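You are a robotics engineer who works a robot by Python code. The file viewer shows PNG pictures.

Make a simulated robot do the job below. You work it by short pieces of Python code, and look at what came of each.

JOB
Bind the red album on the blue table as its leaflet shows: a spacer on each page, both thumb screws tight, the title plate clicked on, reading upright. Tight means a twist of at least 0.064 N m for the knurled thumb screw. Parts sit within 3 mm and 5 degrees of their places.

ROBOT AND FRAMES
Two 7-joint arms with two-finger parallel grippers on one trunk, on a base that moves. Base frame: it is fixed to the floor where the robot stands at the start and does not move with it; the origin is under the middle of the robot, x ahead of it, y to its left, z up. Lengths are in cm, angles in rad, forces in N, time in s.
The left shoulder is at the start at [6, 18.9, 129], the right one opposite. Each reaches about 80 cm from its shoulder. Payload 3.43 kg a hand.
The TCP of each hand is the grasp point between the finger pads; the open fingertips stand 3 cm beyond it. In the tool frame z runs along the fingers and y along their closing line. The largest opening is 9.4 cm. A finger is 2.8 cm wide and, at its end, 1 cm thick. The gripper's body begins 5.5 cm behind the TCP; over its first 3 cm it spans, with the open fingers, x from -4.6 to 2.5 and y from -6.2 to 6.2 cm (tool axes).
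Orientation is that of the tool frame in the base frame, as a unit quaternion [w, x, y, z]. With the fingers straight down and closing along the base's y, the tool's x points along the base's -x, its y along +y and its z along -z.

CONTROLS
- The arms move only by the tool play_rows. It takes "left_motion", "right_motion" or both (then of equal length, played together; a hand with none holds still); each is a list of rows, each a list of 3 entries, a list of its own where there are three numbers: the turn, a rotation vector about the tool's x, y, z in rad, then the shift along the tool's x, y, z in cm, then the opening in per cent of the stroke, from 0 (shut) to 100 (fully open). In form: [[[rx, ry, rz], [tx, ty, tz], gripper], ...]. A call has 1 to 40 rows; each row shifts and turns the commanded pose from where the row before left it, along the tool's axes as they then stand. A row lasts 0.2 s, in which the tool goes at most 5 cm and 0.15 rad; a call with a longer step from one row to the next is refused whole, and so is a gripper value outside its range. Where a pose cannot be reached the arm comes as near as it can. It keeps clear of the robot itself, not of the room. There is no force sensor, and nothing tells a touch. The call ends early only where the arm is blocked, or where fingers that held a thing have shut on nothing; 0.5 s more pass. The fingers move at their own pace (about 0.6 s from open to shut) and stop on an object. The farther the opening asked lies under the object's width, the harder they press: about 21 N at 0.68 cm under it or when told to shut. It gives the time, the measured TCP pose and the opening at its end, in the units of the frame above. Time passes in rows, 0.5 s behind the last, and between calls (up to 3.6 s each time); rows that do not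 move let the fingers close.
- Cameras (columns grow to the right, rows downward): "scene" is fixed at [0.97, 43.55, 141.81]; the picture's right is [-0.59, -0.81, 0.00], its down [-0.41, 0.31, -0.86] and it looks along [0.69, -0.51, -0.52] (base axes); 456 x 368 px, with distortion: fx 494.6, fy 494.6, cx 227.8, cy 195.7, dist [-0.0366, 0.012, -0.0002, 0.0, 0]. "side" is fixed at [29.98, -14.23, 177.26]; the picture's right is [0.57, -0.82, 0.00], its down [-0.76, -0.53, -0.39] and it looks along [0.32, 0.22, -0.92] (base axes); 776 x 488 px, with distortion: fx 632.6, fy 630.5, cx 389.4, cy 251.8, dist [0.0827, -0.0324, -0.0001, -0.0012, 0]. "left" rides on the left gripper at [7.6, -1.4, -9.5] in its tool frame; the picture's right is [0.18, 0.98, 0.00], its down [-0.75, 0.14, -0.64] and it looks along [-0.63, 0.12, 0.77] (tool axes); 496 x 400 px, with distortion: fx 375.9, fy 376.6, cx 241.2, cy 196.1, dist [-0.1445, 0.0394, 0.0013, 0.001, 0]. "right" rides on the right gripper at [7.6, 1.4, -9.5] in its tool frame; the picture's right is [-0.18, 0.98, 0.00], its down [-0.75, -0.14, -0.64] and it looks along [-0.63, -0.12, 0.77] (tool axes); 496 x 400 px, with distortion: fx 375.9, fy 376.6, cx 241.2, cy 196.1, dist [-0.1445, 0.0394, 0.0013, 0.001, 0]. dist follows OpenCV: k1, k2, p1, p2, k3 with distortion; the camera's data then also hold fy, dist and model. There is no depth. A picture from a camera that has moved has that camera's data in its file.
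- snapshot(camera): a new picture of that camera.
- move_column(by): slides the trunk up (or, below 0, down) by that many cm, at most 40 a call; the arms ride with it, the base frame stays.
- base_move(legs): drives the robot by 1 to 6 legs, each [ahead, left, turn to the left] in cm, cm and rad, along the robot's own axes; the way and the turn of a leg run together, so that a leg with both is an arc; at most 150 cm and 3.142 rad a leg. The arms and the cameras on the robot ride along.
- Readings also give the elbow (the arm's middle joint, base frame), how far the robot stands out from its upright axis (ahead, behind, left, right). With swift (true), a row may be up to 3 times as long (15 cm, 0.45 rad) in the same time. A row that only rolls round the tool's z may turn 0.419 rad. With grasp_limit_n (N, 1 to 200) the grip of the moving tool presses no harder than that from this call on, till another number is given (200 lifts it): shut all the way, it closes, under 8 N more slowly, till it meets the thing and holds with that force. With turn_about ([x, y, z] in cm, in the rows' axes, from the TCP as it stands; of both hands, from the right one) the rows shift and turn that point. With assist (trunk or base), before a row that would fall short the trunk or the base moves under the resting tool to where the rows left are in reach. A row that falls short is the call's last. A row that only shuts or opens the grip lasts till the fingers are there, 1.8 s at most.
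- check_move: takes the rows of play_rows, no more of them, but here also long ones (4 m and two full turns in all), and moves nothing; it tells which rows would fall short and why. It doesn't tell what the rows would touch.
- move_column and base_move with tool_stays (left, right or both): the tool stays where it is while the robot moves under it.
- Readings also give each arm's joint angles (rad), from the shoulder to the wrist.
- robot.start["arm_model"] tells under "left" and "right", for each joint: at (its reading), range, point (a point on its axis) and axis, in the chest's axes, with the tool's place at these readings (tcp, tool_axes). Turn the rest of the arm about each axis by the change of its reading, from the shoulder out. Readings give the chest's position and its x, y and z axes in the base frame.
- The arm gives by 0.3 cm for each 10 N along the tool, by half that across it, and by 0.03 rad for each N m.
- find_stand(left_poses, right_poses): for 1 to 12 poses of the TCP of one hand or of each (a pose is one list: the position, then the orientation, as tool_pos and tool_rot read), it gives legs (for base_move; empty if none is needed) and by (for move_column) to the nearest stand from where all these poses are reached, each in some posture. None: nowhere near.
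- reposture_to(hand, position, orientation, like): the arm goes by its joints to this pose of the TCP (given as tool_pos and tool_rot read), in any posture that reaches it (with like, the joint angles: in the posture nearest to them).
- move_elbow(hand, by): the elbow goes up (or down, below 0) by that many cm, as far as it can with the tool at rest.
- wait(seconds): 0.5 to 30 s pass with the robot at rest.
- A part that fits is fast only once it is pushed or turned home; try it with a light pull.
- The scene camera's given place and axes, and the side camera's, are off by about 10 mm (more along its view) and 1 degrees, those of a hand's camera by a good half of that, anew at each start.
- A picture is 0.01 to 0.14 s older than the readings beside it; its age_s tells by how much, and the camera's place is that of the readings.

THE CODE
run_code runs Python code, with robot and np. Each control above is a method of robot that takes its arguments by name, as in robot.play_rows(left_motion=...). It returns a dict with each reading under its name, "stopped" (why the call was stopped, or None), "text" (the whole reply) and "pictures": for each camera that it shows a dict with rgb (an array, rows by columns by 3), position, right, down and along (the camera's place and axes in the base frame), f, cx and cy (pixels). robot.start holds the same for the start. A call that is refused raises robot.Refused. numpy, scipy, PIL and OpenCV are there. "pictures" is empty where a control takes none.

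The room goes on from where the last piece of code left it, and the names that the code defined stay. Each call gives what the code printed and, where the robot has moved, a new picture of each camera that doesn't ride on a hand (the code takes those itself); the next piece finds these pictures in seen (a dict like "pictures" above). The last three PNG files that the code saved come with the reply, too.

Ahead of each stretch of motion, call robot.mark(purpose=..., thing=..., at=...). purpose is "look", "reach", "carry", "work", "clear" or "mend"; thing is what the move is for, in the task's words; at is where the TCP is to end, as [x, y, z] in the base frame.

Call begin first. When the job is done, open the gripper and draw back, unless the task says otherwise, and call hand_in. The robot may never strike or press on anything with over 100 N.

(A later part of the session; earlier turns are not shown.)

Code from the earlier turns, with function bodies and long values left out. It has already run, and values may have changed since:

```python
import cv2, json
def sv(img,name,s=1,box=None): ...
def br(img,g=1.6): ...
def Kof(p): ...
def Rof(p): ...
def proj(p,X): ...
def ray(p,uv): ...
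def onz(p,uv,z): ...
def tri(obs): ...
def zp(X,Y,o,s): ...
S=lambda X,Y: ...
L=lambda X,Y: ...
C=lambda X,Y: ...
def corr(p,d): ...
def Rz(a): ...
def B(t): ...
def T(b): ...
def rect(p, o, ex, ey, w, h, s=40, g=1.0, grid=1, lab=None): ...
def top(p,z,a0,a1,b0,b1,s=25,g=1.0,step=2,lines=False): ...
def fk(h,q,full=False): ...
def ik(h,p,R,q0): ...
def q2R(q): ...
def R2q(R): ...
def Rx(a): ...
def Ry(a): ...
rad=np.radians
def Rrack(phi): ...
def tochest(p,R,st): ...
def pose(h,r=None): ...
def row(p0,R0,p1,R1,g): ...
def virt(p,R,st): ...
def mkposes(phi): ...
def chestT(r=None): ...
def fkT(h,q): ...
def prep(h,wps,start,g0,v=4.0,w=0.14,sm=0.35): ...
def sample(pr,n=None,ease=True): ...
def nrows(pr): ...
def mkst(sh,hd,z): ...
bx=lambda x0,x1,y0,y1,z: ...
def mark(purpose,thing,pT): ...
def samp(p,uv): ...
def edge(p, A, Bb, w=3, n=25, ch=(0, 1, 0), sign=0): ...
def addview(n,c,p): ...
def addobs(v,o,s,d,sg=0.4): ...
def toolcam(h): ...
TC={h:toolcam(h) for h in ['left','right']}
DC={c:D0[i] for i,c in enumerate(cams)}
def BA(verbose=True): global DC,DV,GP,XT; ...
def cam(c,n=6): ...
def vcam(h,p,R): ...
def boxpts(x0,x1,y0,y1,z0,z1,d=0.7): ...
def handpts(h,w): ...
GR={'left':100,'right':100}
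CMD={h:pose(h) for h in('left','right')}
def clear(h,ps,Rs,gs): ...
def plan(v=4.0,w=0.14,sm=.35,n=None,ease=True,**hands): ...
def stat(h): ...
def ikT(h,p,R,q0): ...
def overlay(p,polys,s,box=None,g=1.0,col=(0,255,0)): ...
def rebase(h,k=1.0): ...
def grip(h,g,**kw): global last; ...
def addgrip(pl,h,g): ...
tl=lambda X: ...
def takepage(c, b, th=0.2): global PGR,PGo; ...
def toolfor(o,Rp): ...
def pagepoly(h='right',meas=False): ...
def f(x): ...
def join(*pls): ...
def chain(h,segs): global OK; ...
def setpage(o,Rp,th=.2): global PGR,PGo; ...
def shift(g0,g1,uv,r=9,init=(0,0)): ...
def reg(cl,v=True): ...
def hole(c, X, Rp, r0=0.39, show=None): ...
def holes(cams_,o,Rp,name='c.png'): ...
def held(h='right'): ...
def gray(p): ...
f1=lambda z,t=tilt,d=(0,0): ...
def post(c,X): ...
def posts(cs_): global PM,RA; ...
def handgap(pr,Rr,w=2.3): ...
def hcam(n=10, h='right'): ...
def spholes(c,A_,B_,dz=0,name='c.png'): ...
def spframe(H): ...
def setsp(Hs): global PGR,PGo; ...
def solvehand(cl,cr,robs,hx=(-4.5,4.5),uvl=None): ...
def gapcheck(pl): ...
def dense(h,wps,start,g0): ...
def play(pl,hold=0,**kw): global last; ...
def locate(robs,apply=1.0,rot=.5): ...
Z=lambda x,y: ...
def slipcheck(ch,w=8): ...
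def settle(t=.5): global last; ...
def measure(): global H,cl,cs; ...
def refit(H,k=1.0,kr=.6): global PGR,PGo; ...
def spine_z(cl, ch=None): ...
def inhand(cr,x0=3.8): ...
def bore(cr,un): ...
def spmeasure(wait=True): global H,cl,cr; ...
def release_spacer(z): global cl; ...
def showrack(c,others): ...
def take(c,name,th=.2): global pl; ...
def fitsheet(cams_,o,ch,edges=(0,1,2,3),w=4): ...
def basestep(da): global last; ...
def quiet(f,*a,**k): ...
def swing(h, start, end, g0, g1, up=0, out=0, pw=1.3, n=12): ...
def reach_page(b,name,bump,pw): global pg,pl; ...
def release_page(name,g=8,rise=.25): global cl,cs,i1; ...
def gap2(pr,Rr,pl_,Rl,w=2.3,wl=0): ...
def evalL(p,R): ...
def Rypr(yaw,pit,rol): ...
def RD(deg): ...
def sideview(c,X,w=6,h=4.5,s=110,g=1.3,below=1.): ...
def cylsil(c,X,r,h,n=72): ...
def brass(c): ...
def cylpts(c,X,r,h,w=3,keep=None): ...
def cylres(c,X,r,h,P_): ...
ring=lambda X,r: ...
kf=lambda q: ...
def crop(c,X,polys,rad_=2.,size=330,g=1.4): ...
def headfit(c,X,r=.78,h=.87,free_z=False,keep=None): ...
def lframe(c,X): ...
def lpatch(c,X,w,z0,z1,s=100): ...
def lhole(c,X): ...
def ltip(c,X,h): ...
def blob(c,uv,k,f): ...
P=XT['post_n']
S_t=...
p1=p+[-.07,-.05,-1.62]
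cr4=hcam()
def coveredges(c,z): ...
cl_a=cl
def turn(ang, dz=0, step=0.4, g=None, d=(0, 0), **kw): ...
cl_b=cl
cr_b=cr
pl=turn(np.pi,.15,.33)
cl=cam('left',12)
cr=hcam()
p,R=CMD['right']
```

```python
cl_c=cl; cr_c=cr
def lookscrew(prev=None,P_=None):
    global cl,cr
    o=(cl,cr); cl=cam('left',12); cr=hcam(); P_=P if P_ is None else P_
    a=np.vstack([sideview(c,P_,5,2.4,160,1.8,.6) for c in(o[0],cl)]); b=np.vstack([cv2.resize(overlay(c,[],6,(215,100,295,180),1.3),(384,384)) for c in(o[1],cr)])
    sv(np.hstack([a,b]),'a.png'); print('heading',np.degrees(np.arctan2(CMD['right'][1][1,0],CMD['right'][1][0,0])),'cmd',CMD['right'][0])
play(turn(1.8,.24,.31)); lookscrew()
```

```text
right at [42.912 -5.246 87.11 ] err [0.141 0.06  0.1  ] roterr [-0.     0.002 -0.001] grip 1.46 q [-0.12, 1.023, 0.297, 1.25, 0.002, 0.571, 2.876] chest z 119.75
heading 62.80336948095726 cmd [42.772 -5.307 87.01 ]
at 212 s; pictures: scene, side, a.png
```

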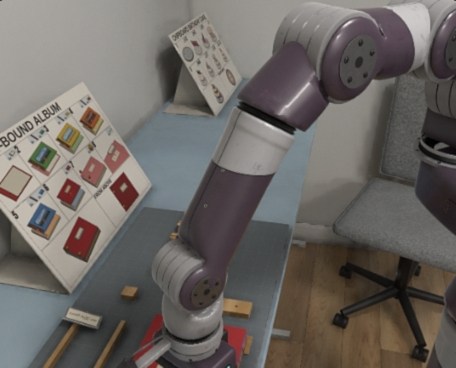

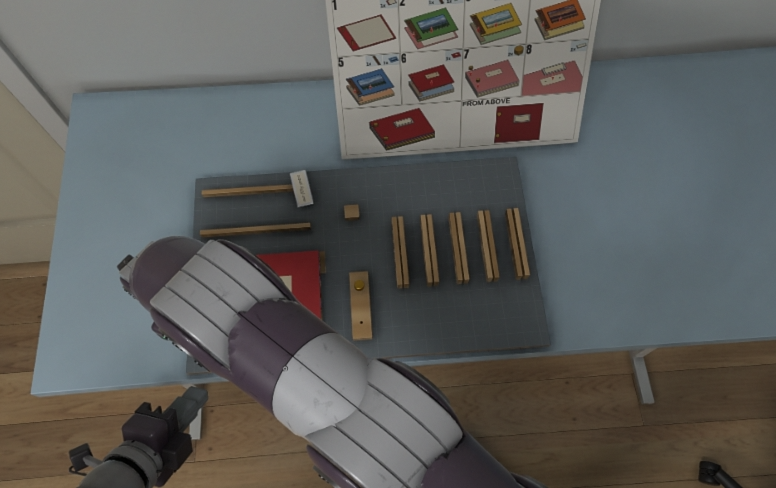

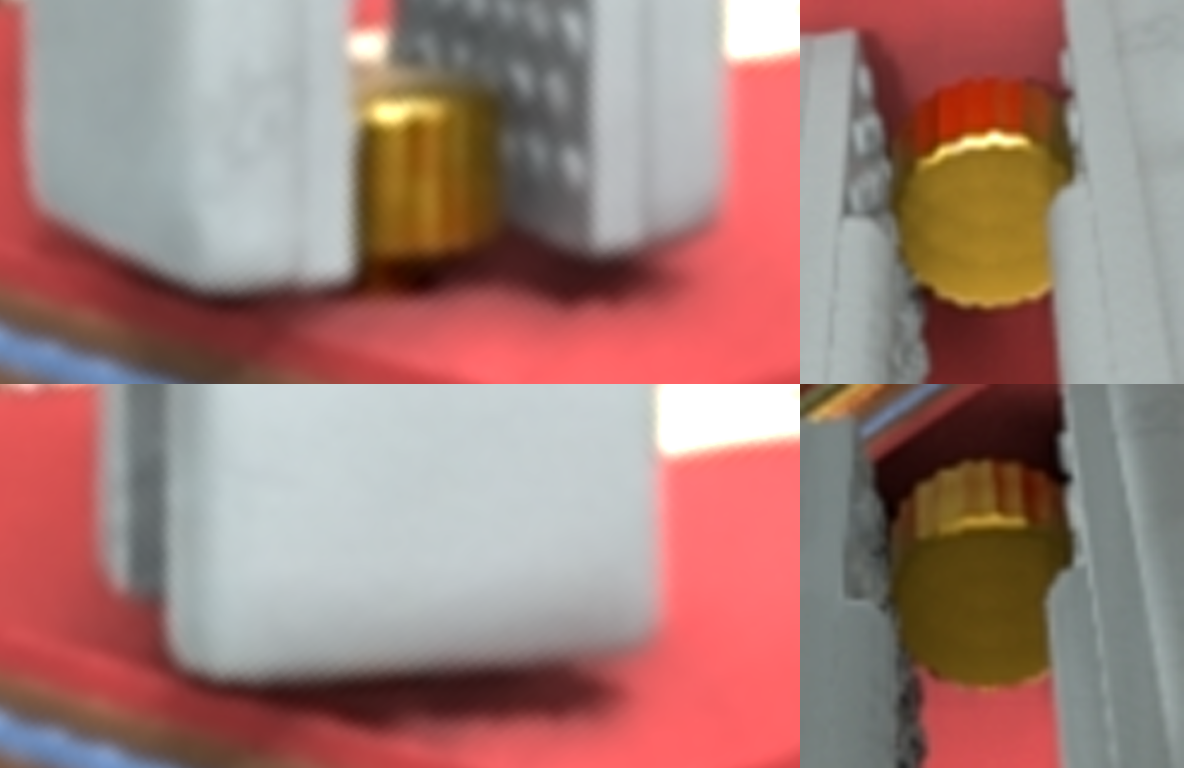

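```python
def back(ang,dz,g=25,d=(0,0)):
    pl=turn(-ang,dz,.415,g,d); rows,ps,Rs=pl['right']
    return {'right':([[[0,0,0],[0,0,0],g]]+rows,np.vstack([ps[:1],ps]),np.vstack([Rs[:1],Rs]))}
pl=back(5.39,-.3); assert gapcheck(pl)>2; play(pl); lookscrew()
sv(np.vstack([sideview(c,P,5,2.4,200,1.8,.6) for c in(cl_c,cl)]),'b.png')
```

```text
gap to left hand 2.932618569829521
right at [42.982 -5.303 87.18 ] err [ 0.21   0.003 -0.13 ] roterr [-0.003 -0.005  0.003] grip 2.36 q [-0.126, 1.0, 0.335, 1.229, -0.016, 0.574, -2.498] chest z 119.68
heading 11.627621056470963 cmd [42.772 -5.307 87.31 ]
at 216 s; pictures: scene, side, a.png, b.png
```

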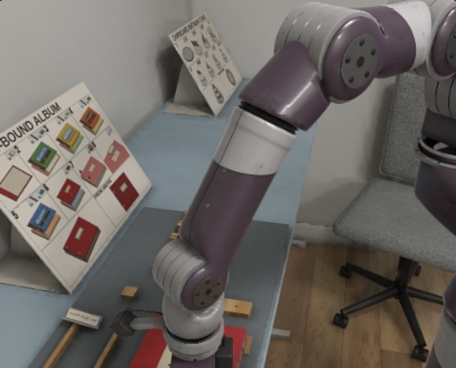

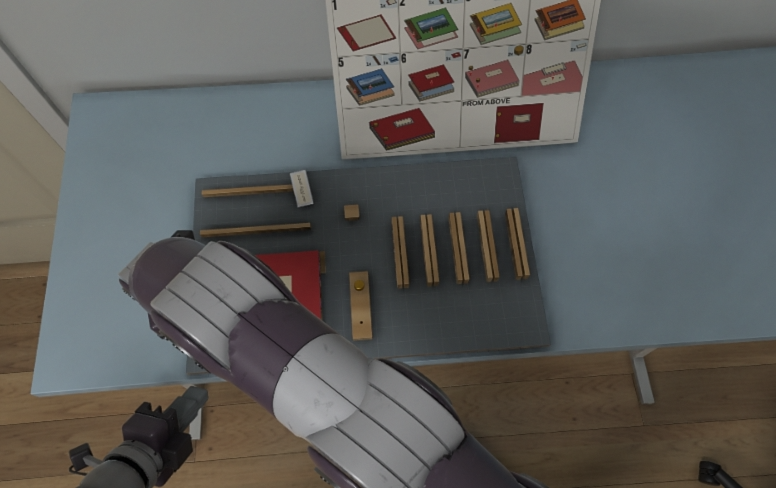

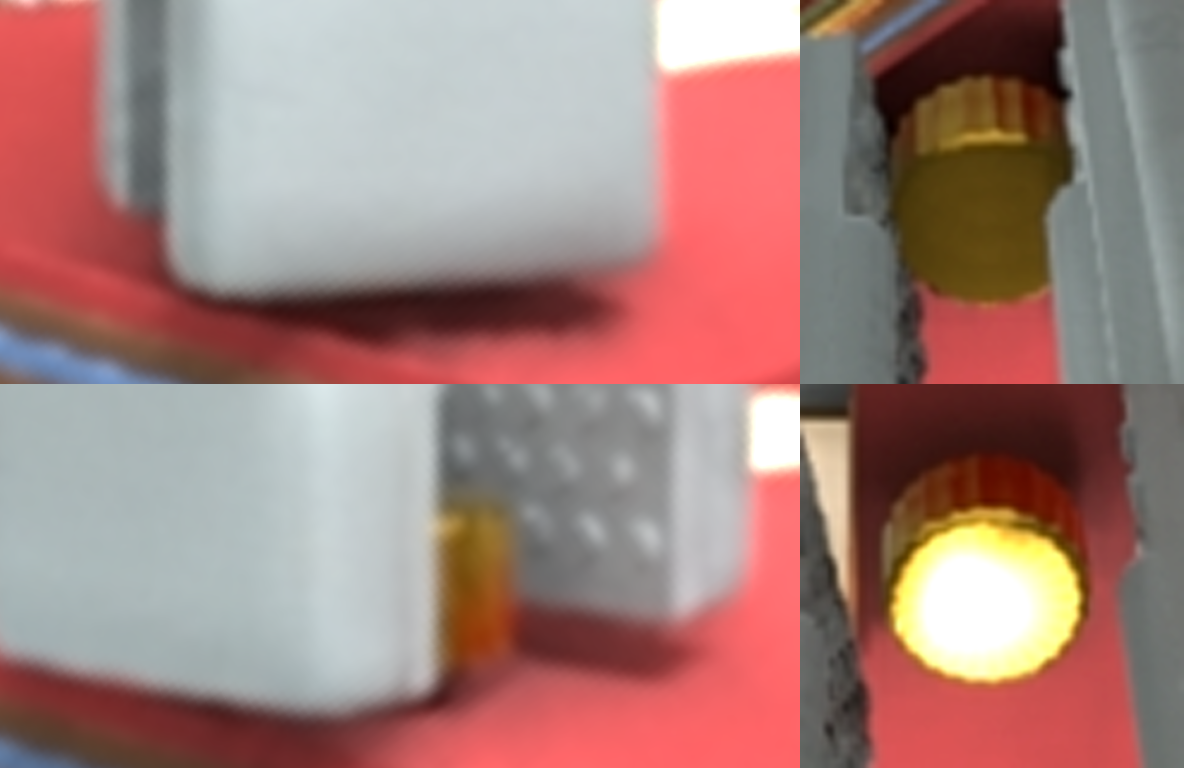

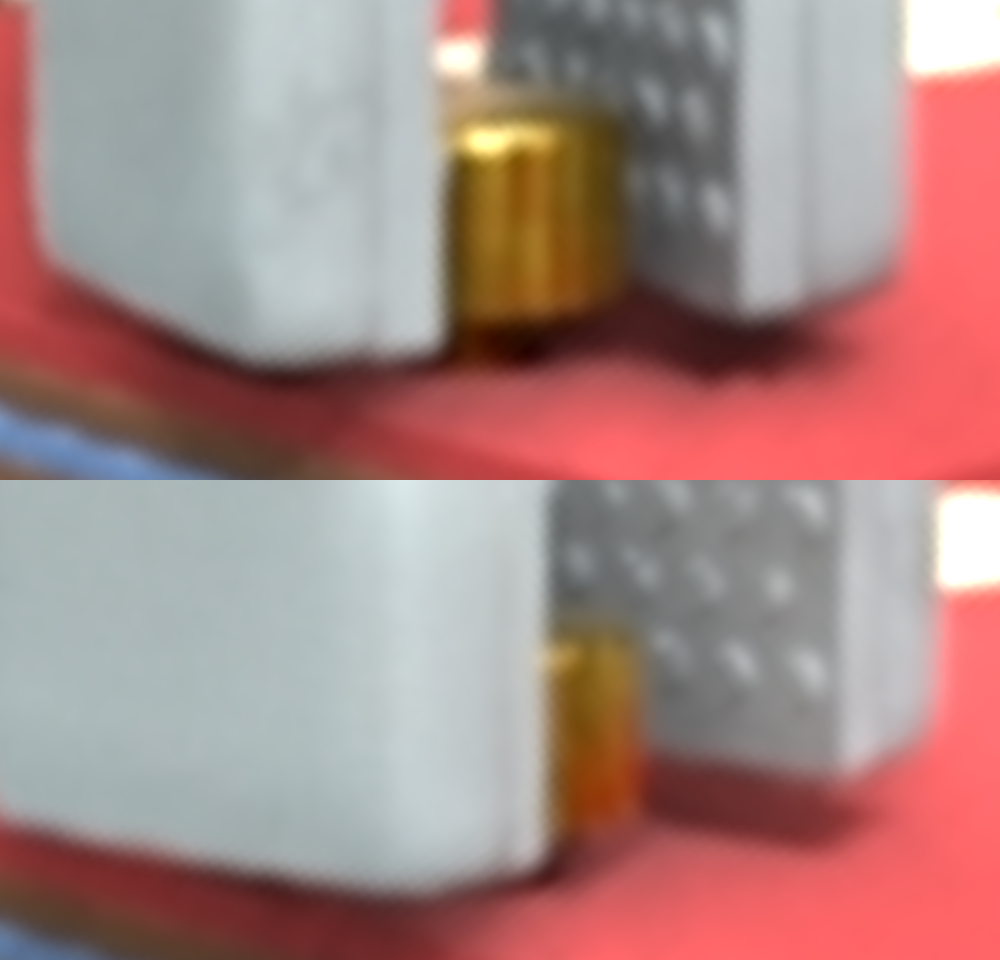

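```python
grip('right',0); cr_d=hcam(); cl_d=cam('left',12)
play(turn(.9,.03,.3)); lookscrew(); cl_e=cl; cr_e=cr
def knurl(c,S=None):
    # unrolled side of the head, in the tool's frame
    t=corr(TC['right'],DC['right']); S=S_t if S is None else S
    a=np.radians(np.arange(-55,80,.15)); z=np.arange(-.25,1.15,.01); G=np.stack([S[0]+.78*np.cos(a)[None]+0*z[:,None],S[1]+.78*np.sin(a)[None]+0*z[:,None],S[2]+z[:,None]+0*a[None]],-1)
    uv=proj(t,G.reshape(-1,3)).reshape(len(z),len(a),2).astype(np.float32); I=cv2.remap(c['fl'].astype(np.float32),uv[...,0],uv[...,1],cv2.INTER_CUBIC)
    return np.clip(I*(200/np.percentile(I[50:100,200:700,0],95)),0,255).astype(np.uint8)
sv(np.vstack([knurl(c,[0,-.02,2.33]) for c in(cr_d,cr_e)]),'b.png')
```

```text
None
right at [42.888 -5.213 87.21 ] err [ 0.116  0.093 -0.1  ] roterr [-0.003 -0.005  0.003] grip 1.47 q [-0.122, 1.002, 0.335, 1.229, -0.014, 0.574, -2.501] chest z 119.68
right at [42.879 -5.271 87.2  ] err [ 0.108  0.036 -0.08 ] roterr [-0.004  0.001 -0.003] grip 1.46 q [-0.12, 1.0, 0.34, 1.22, -0.007, 0.581, -1.606] chest z 119.68
heading -39.93858050530313 cmd [42.772 -5.307 87.28 ]
at 217 s; pictures: scene, side, a.png, b.png
```

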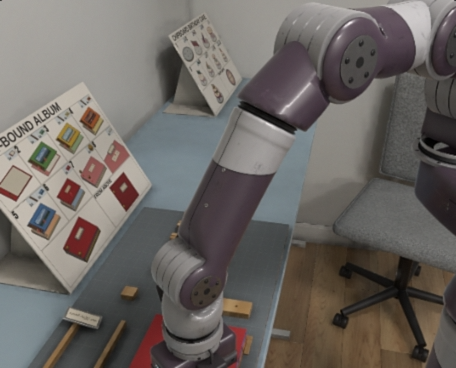

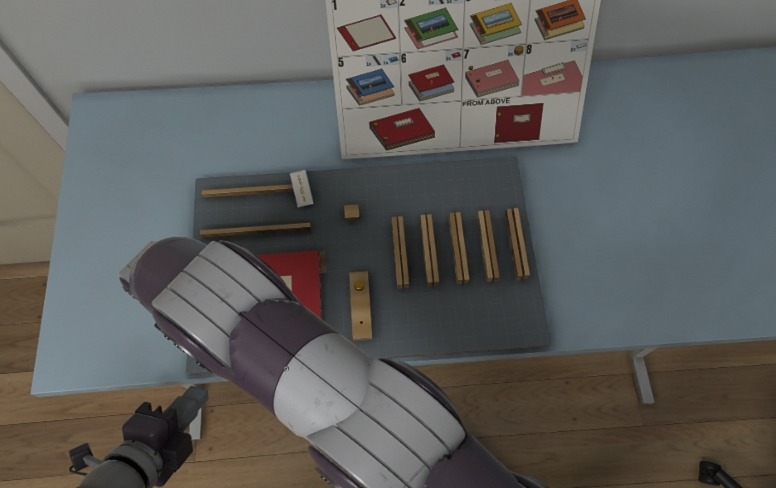

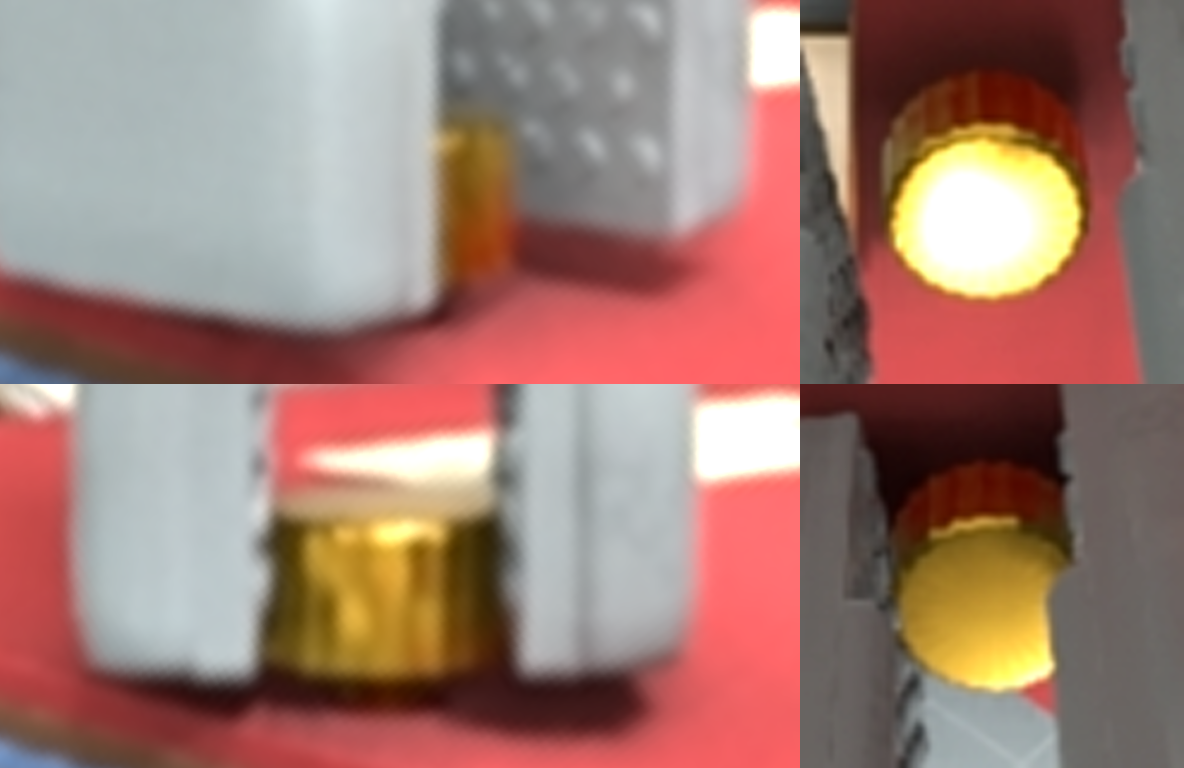

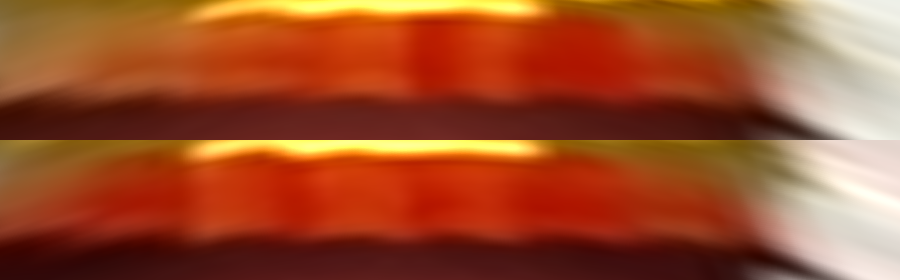

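```python
KN=[cr_d,cr_e]
def step(ang,dz,st=.33):
    play(turn(ang,dz,st)); lookscrew(); KN.append(cr); sv(np.vstack([knurl(c,SK) for c in KN[-5:]]),'b.png')
SK=[0,-.02,2.27]
step(rad(97),.02)
```

```text
right at [42.893 -5.269 87.16 ] err [ 0.122  0.037 -0.1  ] roterr [ 0.    -0.002 -0.005] grip 1.48 q [-0.122, 0.993, 0.356, 1.213, -0.003, 0.578, 0.087] chest z 119.68
heading -136.93858050530312 cmd [42.772 -5.307 87.26 ]
at 219 s; pictures: scene, side, a.png, b.png
```

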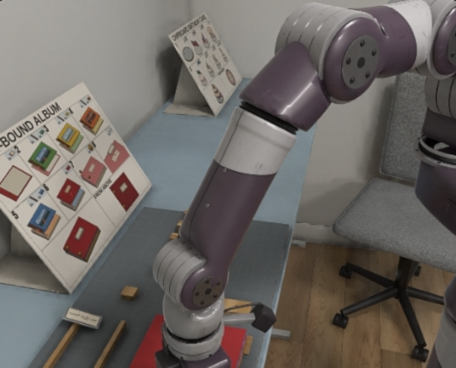

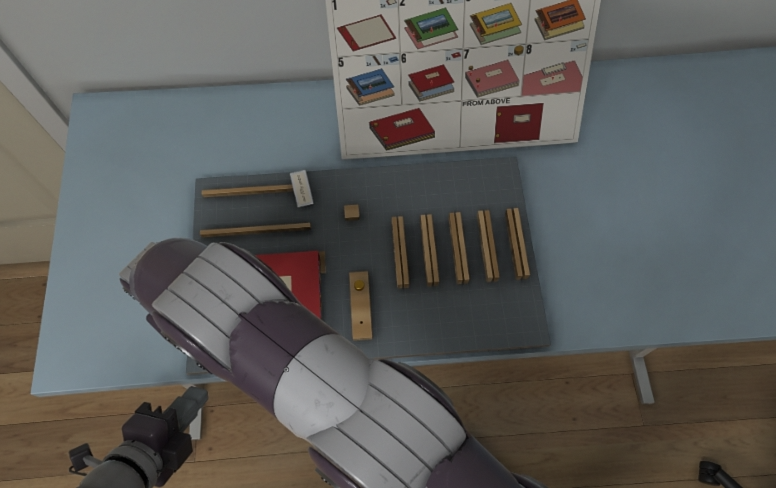

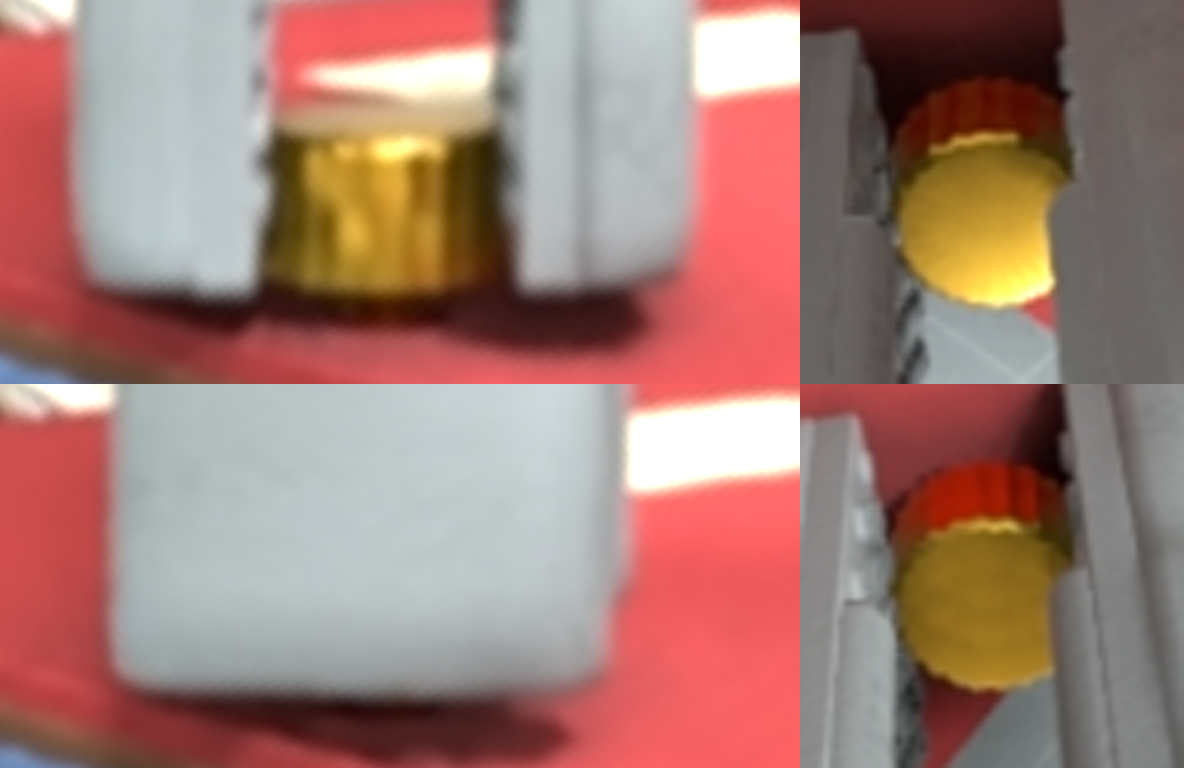

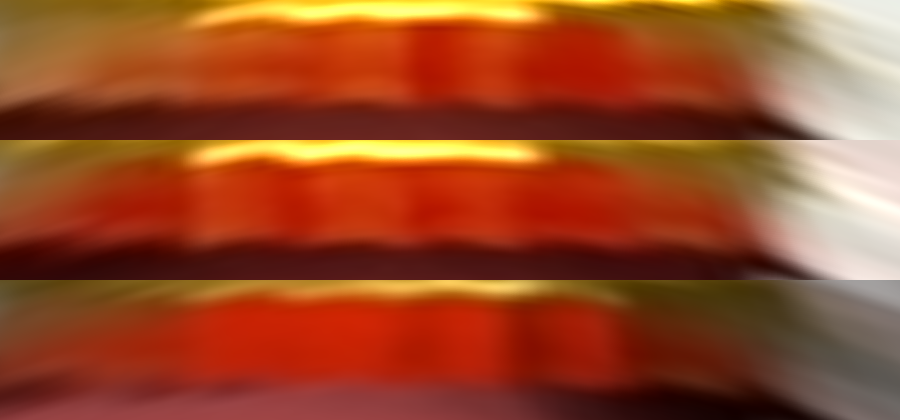

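```python
step(rad(90),.03); sv(np.vstack([sideview(c,P,5,2.4,200,1.8,.6) for c in(cl_e,cl)]),'c.png')
```

```text
right at [42.862 -5.102 87.19 ] err [ 0.091  0.205 -0.04 ] roterr [-0.004  0.001 -0.009] grip 1.48 q [-0.122, 0.993, 0.365, 1.197, -0.002, 0.588, 1.66] chest z 119.68
heading 133.06141949469688 cmd [42.772 -5.307 87.23 ]
at 220 s; pictures: scene, side, a.png, b.png, c.png
```

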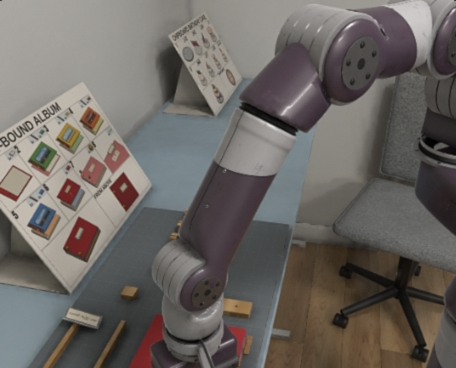

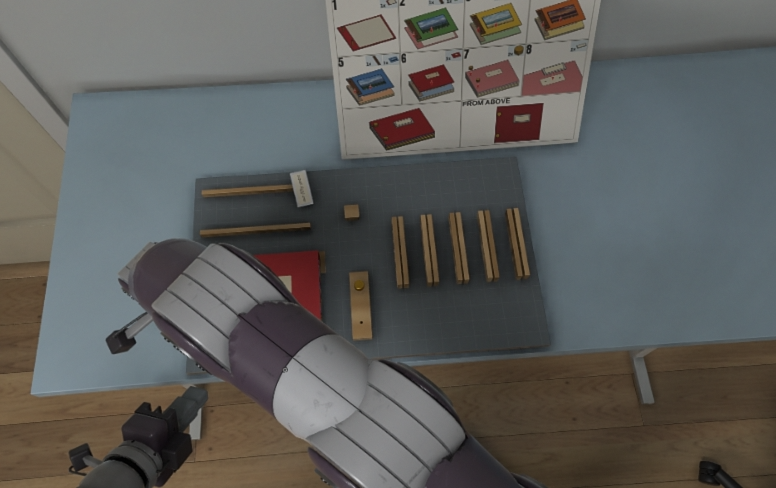

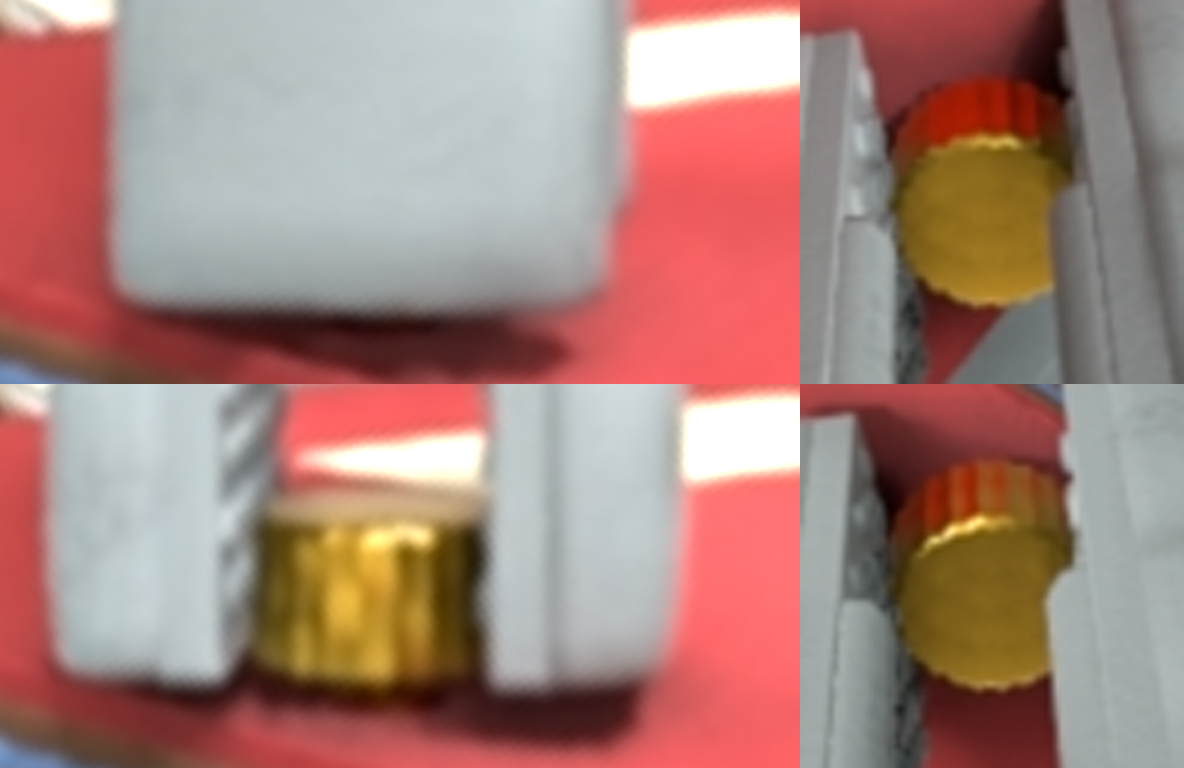

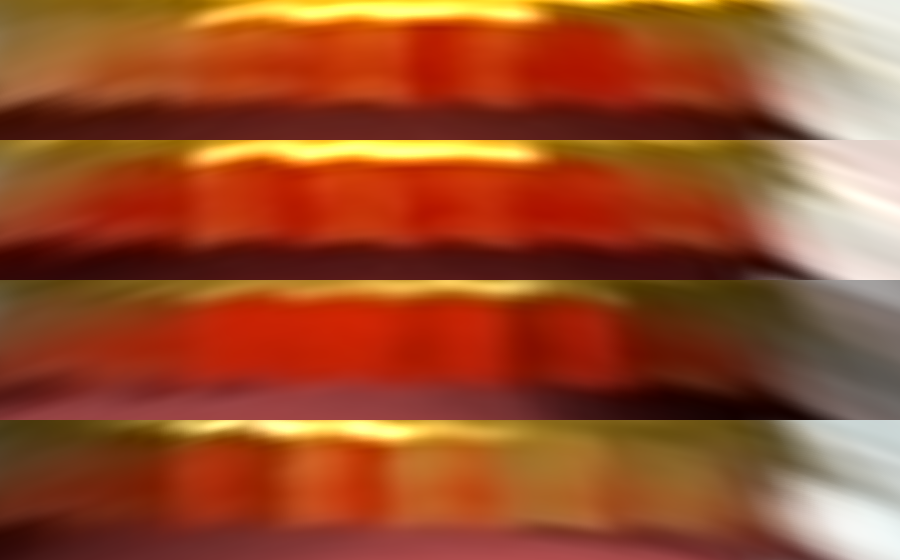

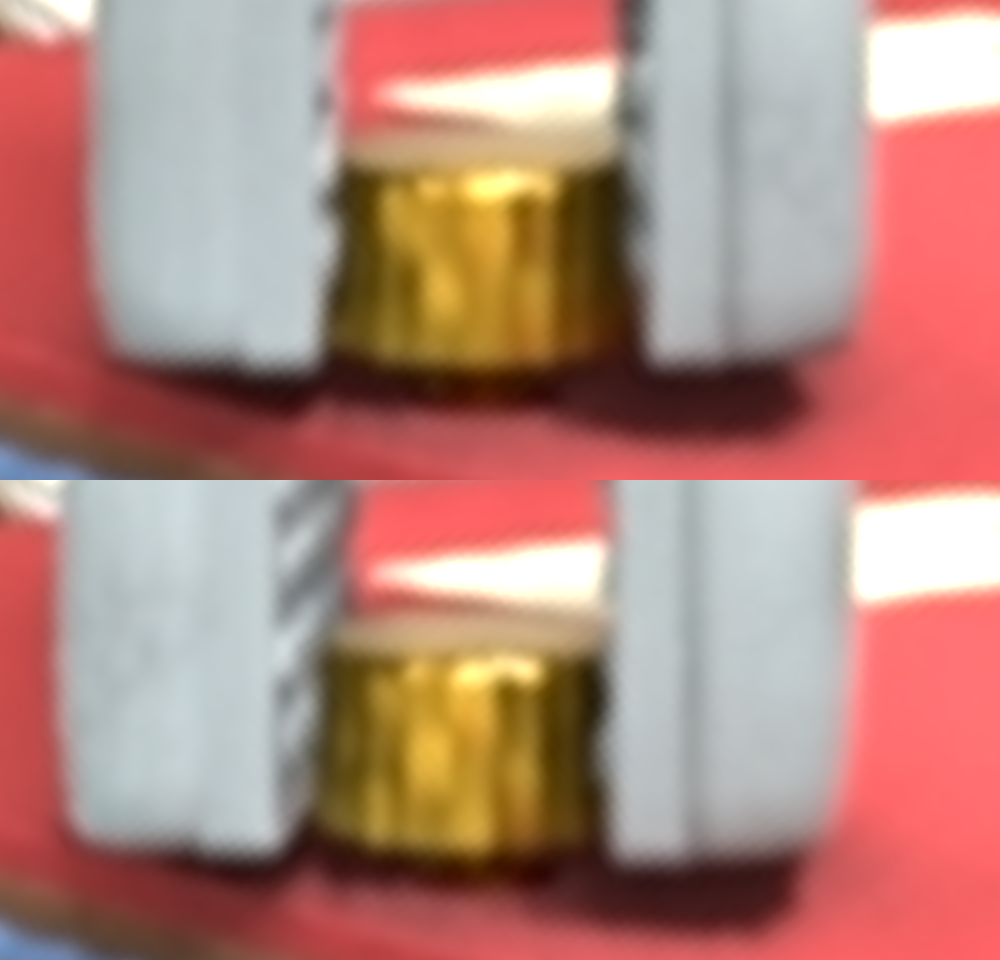

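```python
cl_f=cl; step(rad(41),.01,.25); sv(np.vstack([sideview(c,P,5,2.4,200,1.8,.6) for c in(cl_f,cl)]),'c.png')
```

```text
right at [42.912 -5.104 87.17 ] err [ 0.141  0.203 -0.05 ] roterr [-0.001  0.002 -0.007] grip 1.48 q [-0.12, 0.993, 0.368, 1.192, 0.002, 0.59, 2.37] chest z 119.68
heading 92.06141949469689 cmd [42.772 -5.307 87.22 ]
at 221 s; pictures: scene, side, a.png, b.png, c.png
```

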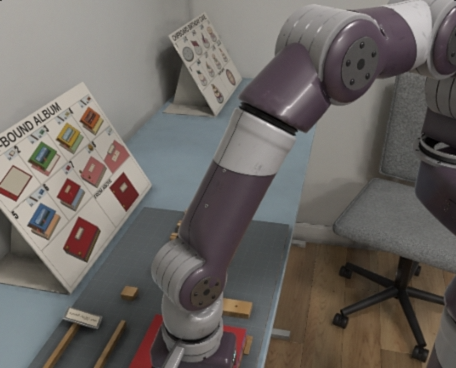

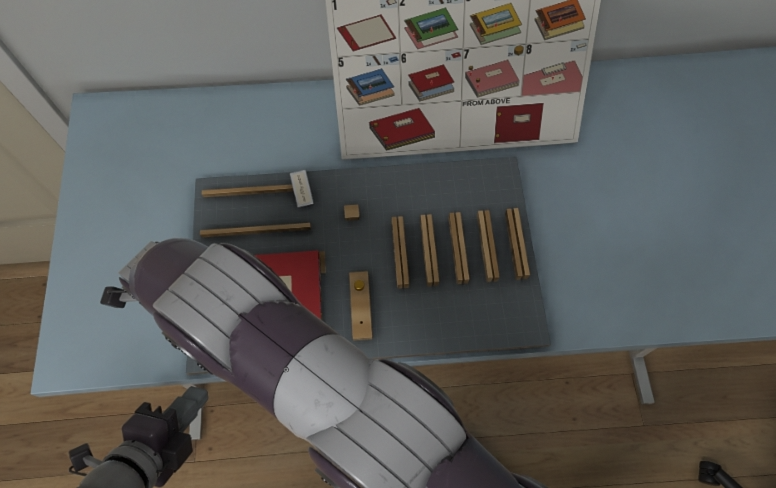

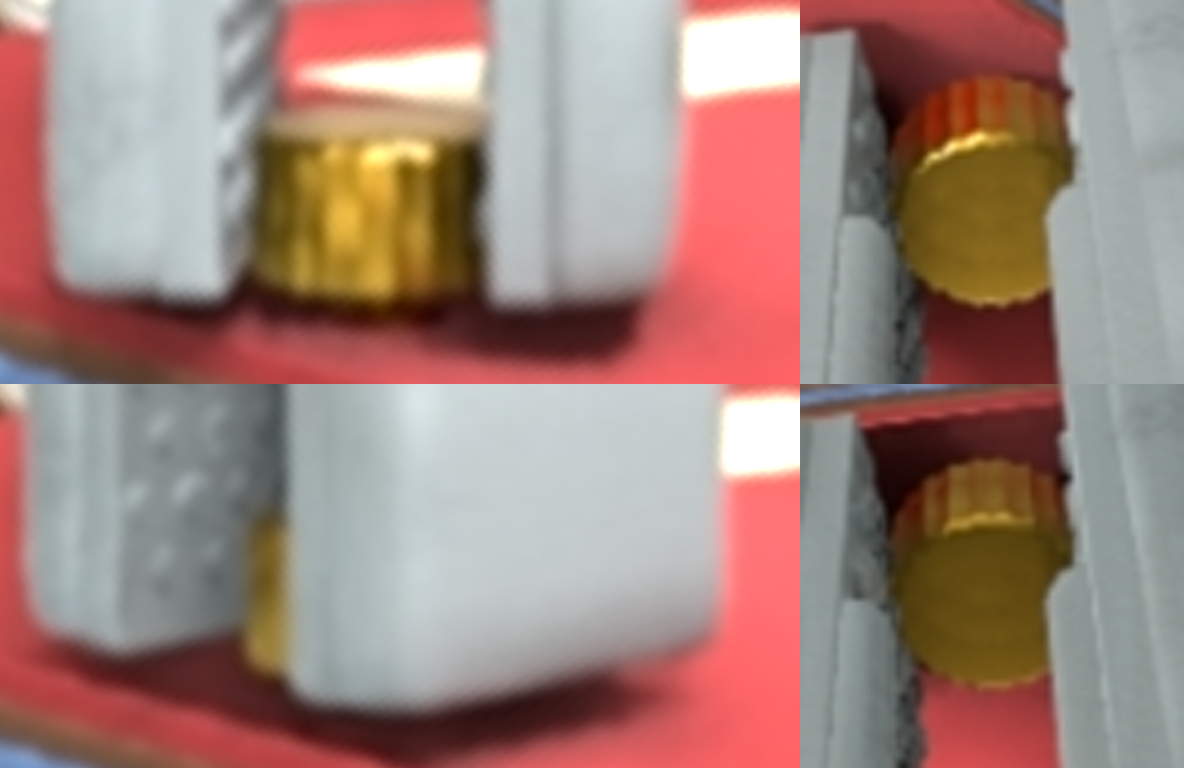

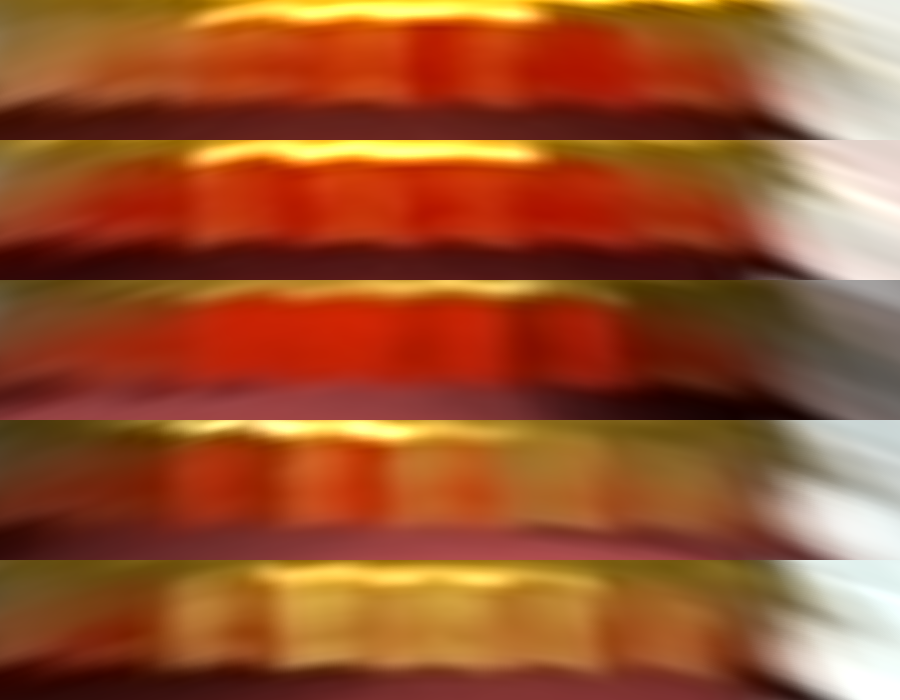

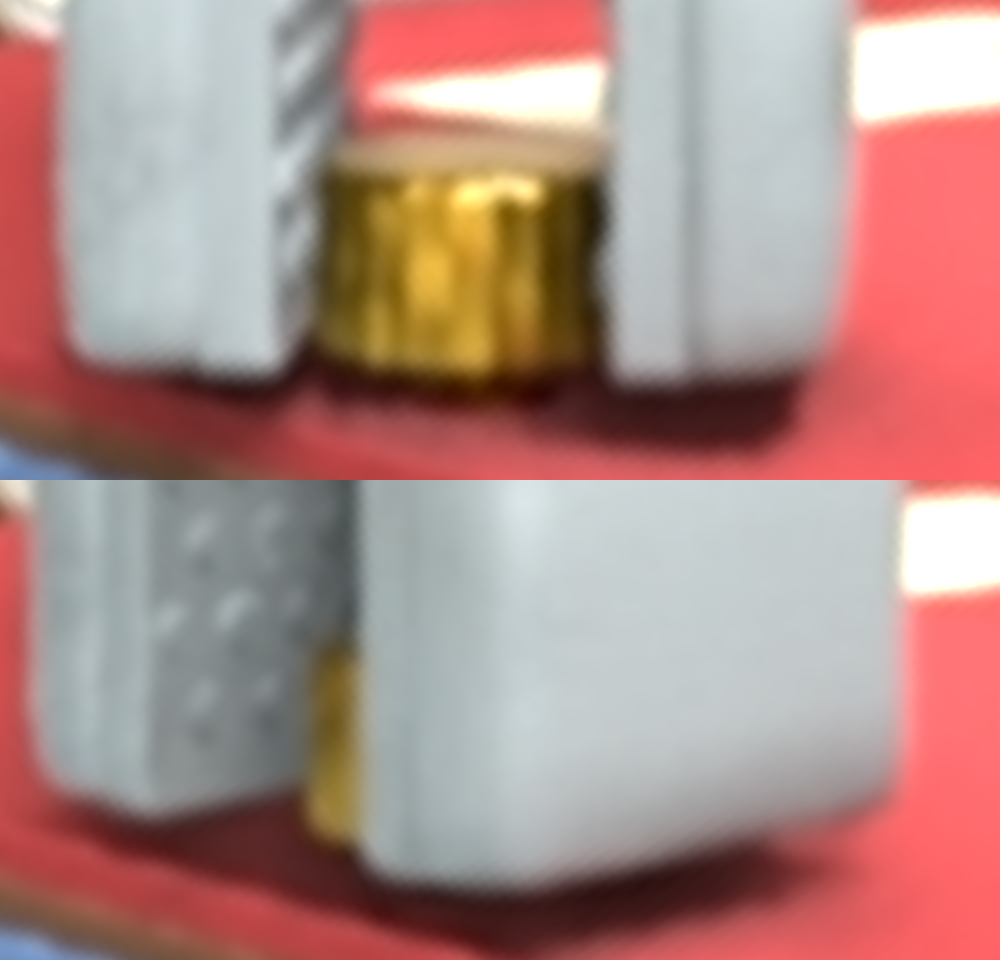

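```python
step(rad(25),.0,.22)
```

```text
right at [42.906 -5.254 87.15 ] err [ 0.134  0.053 -0.07 ] roterr [ 0.002 -0.001 -0.005] grip 1.48 q [-0.12, 0.986, 0.375, 1.196, 0.0, 0.581, 2.805] chest z 119.68
heading 67.0614194946969 cmd [42.772 -5.307 87.22 ]
at 222 s; pictures: scene, side, a.png, b.png
```

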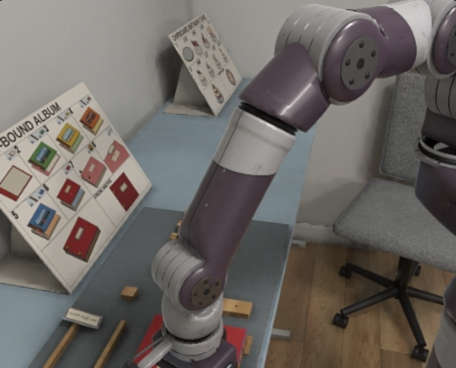

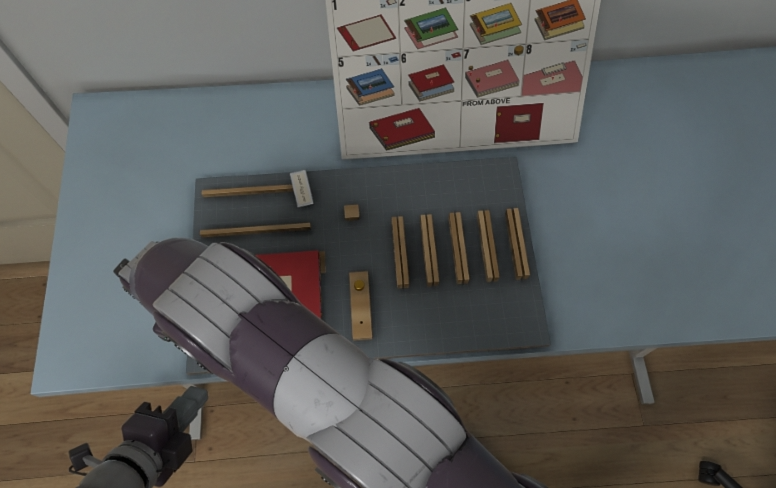

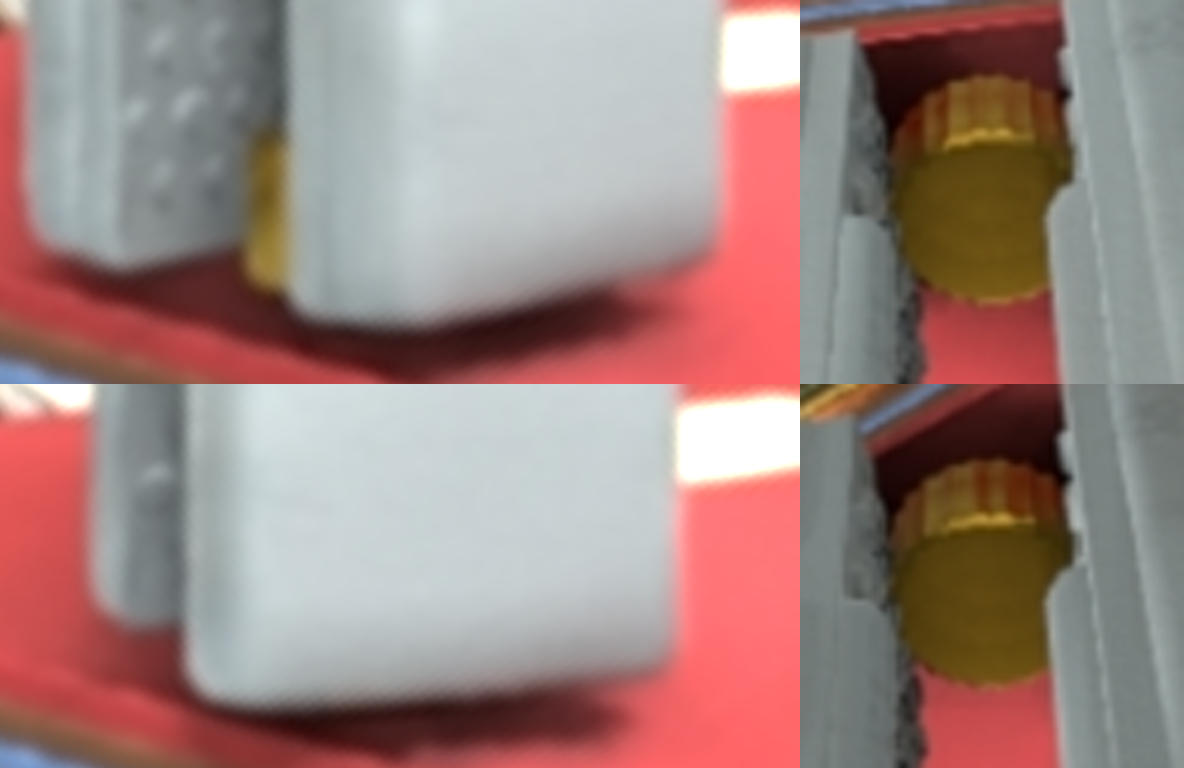

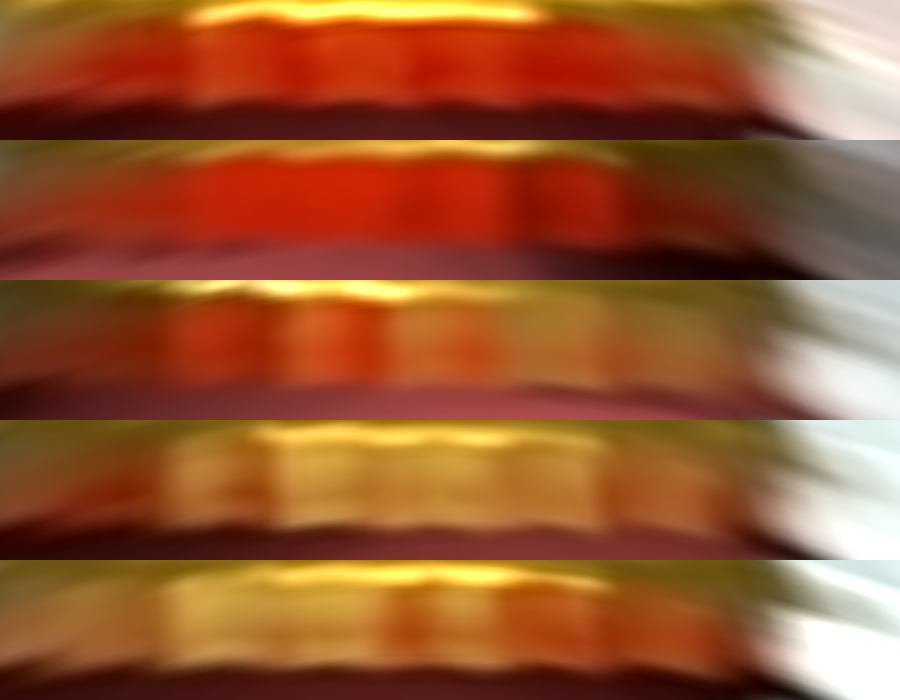

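```python
pl=back(4.42,-.08,d=(-.02,-.03)); assert gapcheck(pl)>2; play(pl); lookscrew()
sv(np.vstack([sideview(c,P,5,2.0,200,1.8,.6) for c in(cl_e,cl_f,cl)]),'b.png')
```

```text
gap to left hand 3.06182526045158
right at [42.928 -5.259 87.19 ] err [ 0.176  0.078 -0.11 ] roterr [-0.003  0.003  0.003] grip 2.36 q [-0.122, 0.981, 0.389, 1.18, -0.002, 0.593, -1.616] chest z 119.68
heading -39.691235057479254 cmd [42.752 -5.337 87.3  ]
at 225 s; pictures: scene, side, a.png, b.png
```

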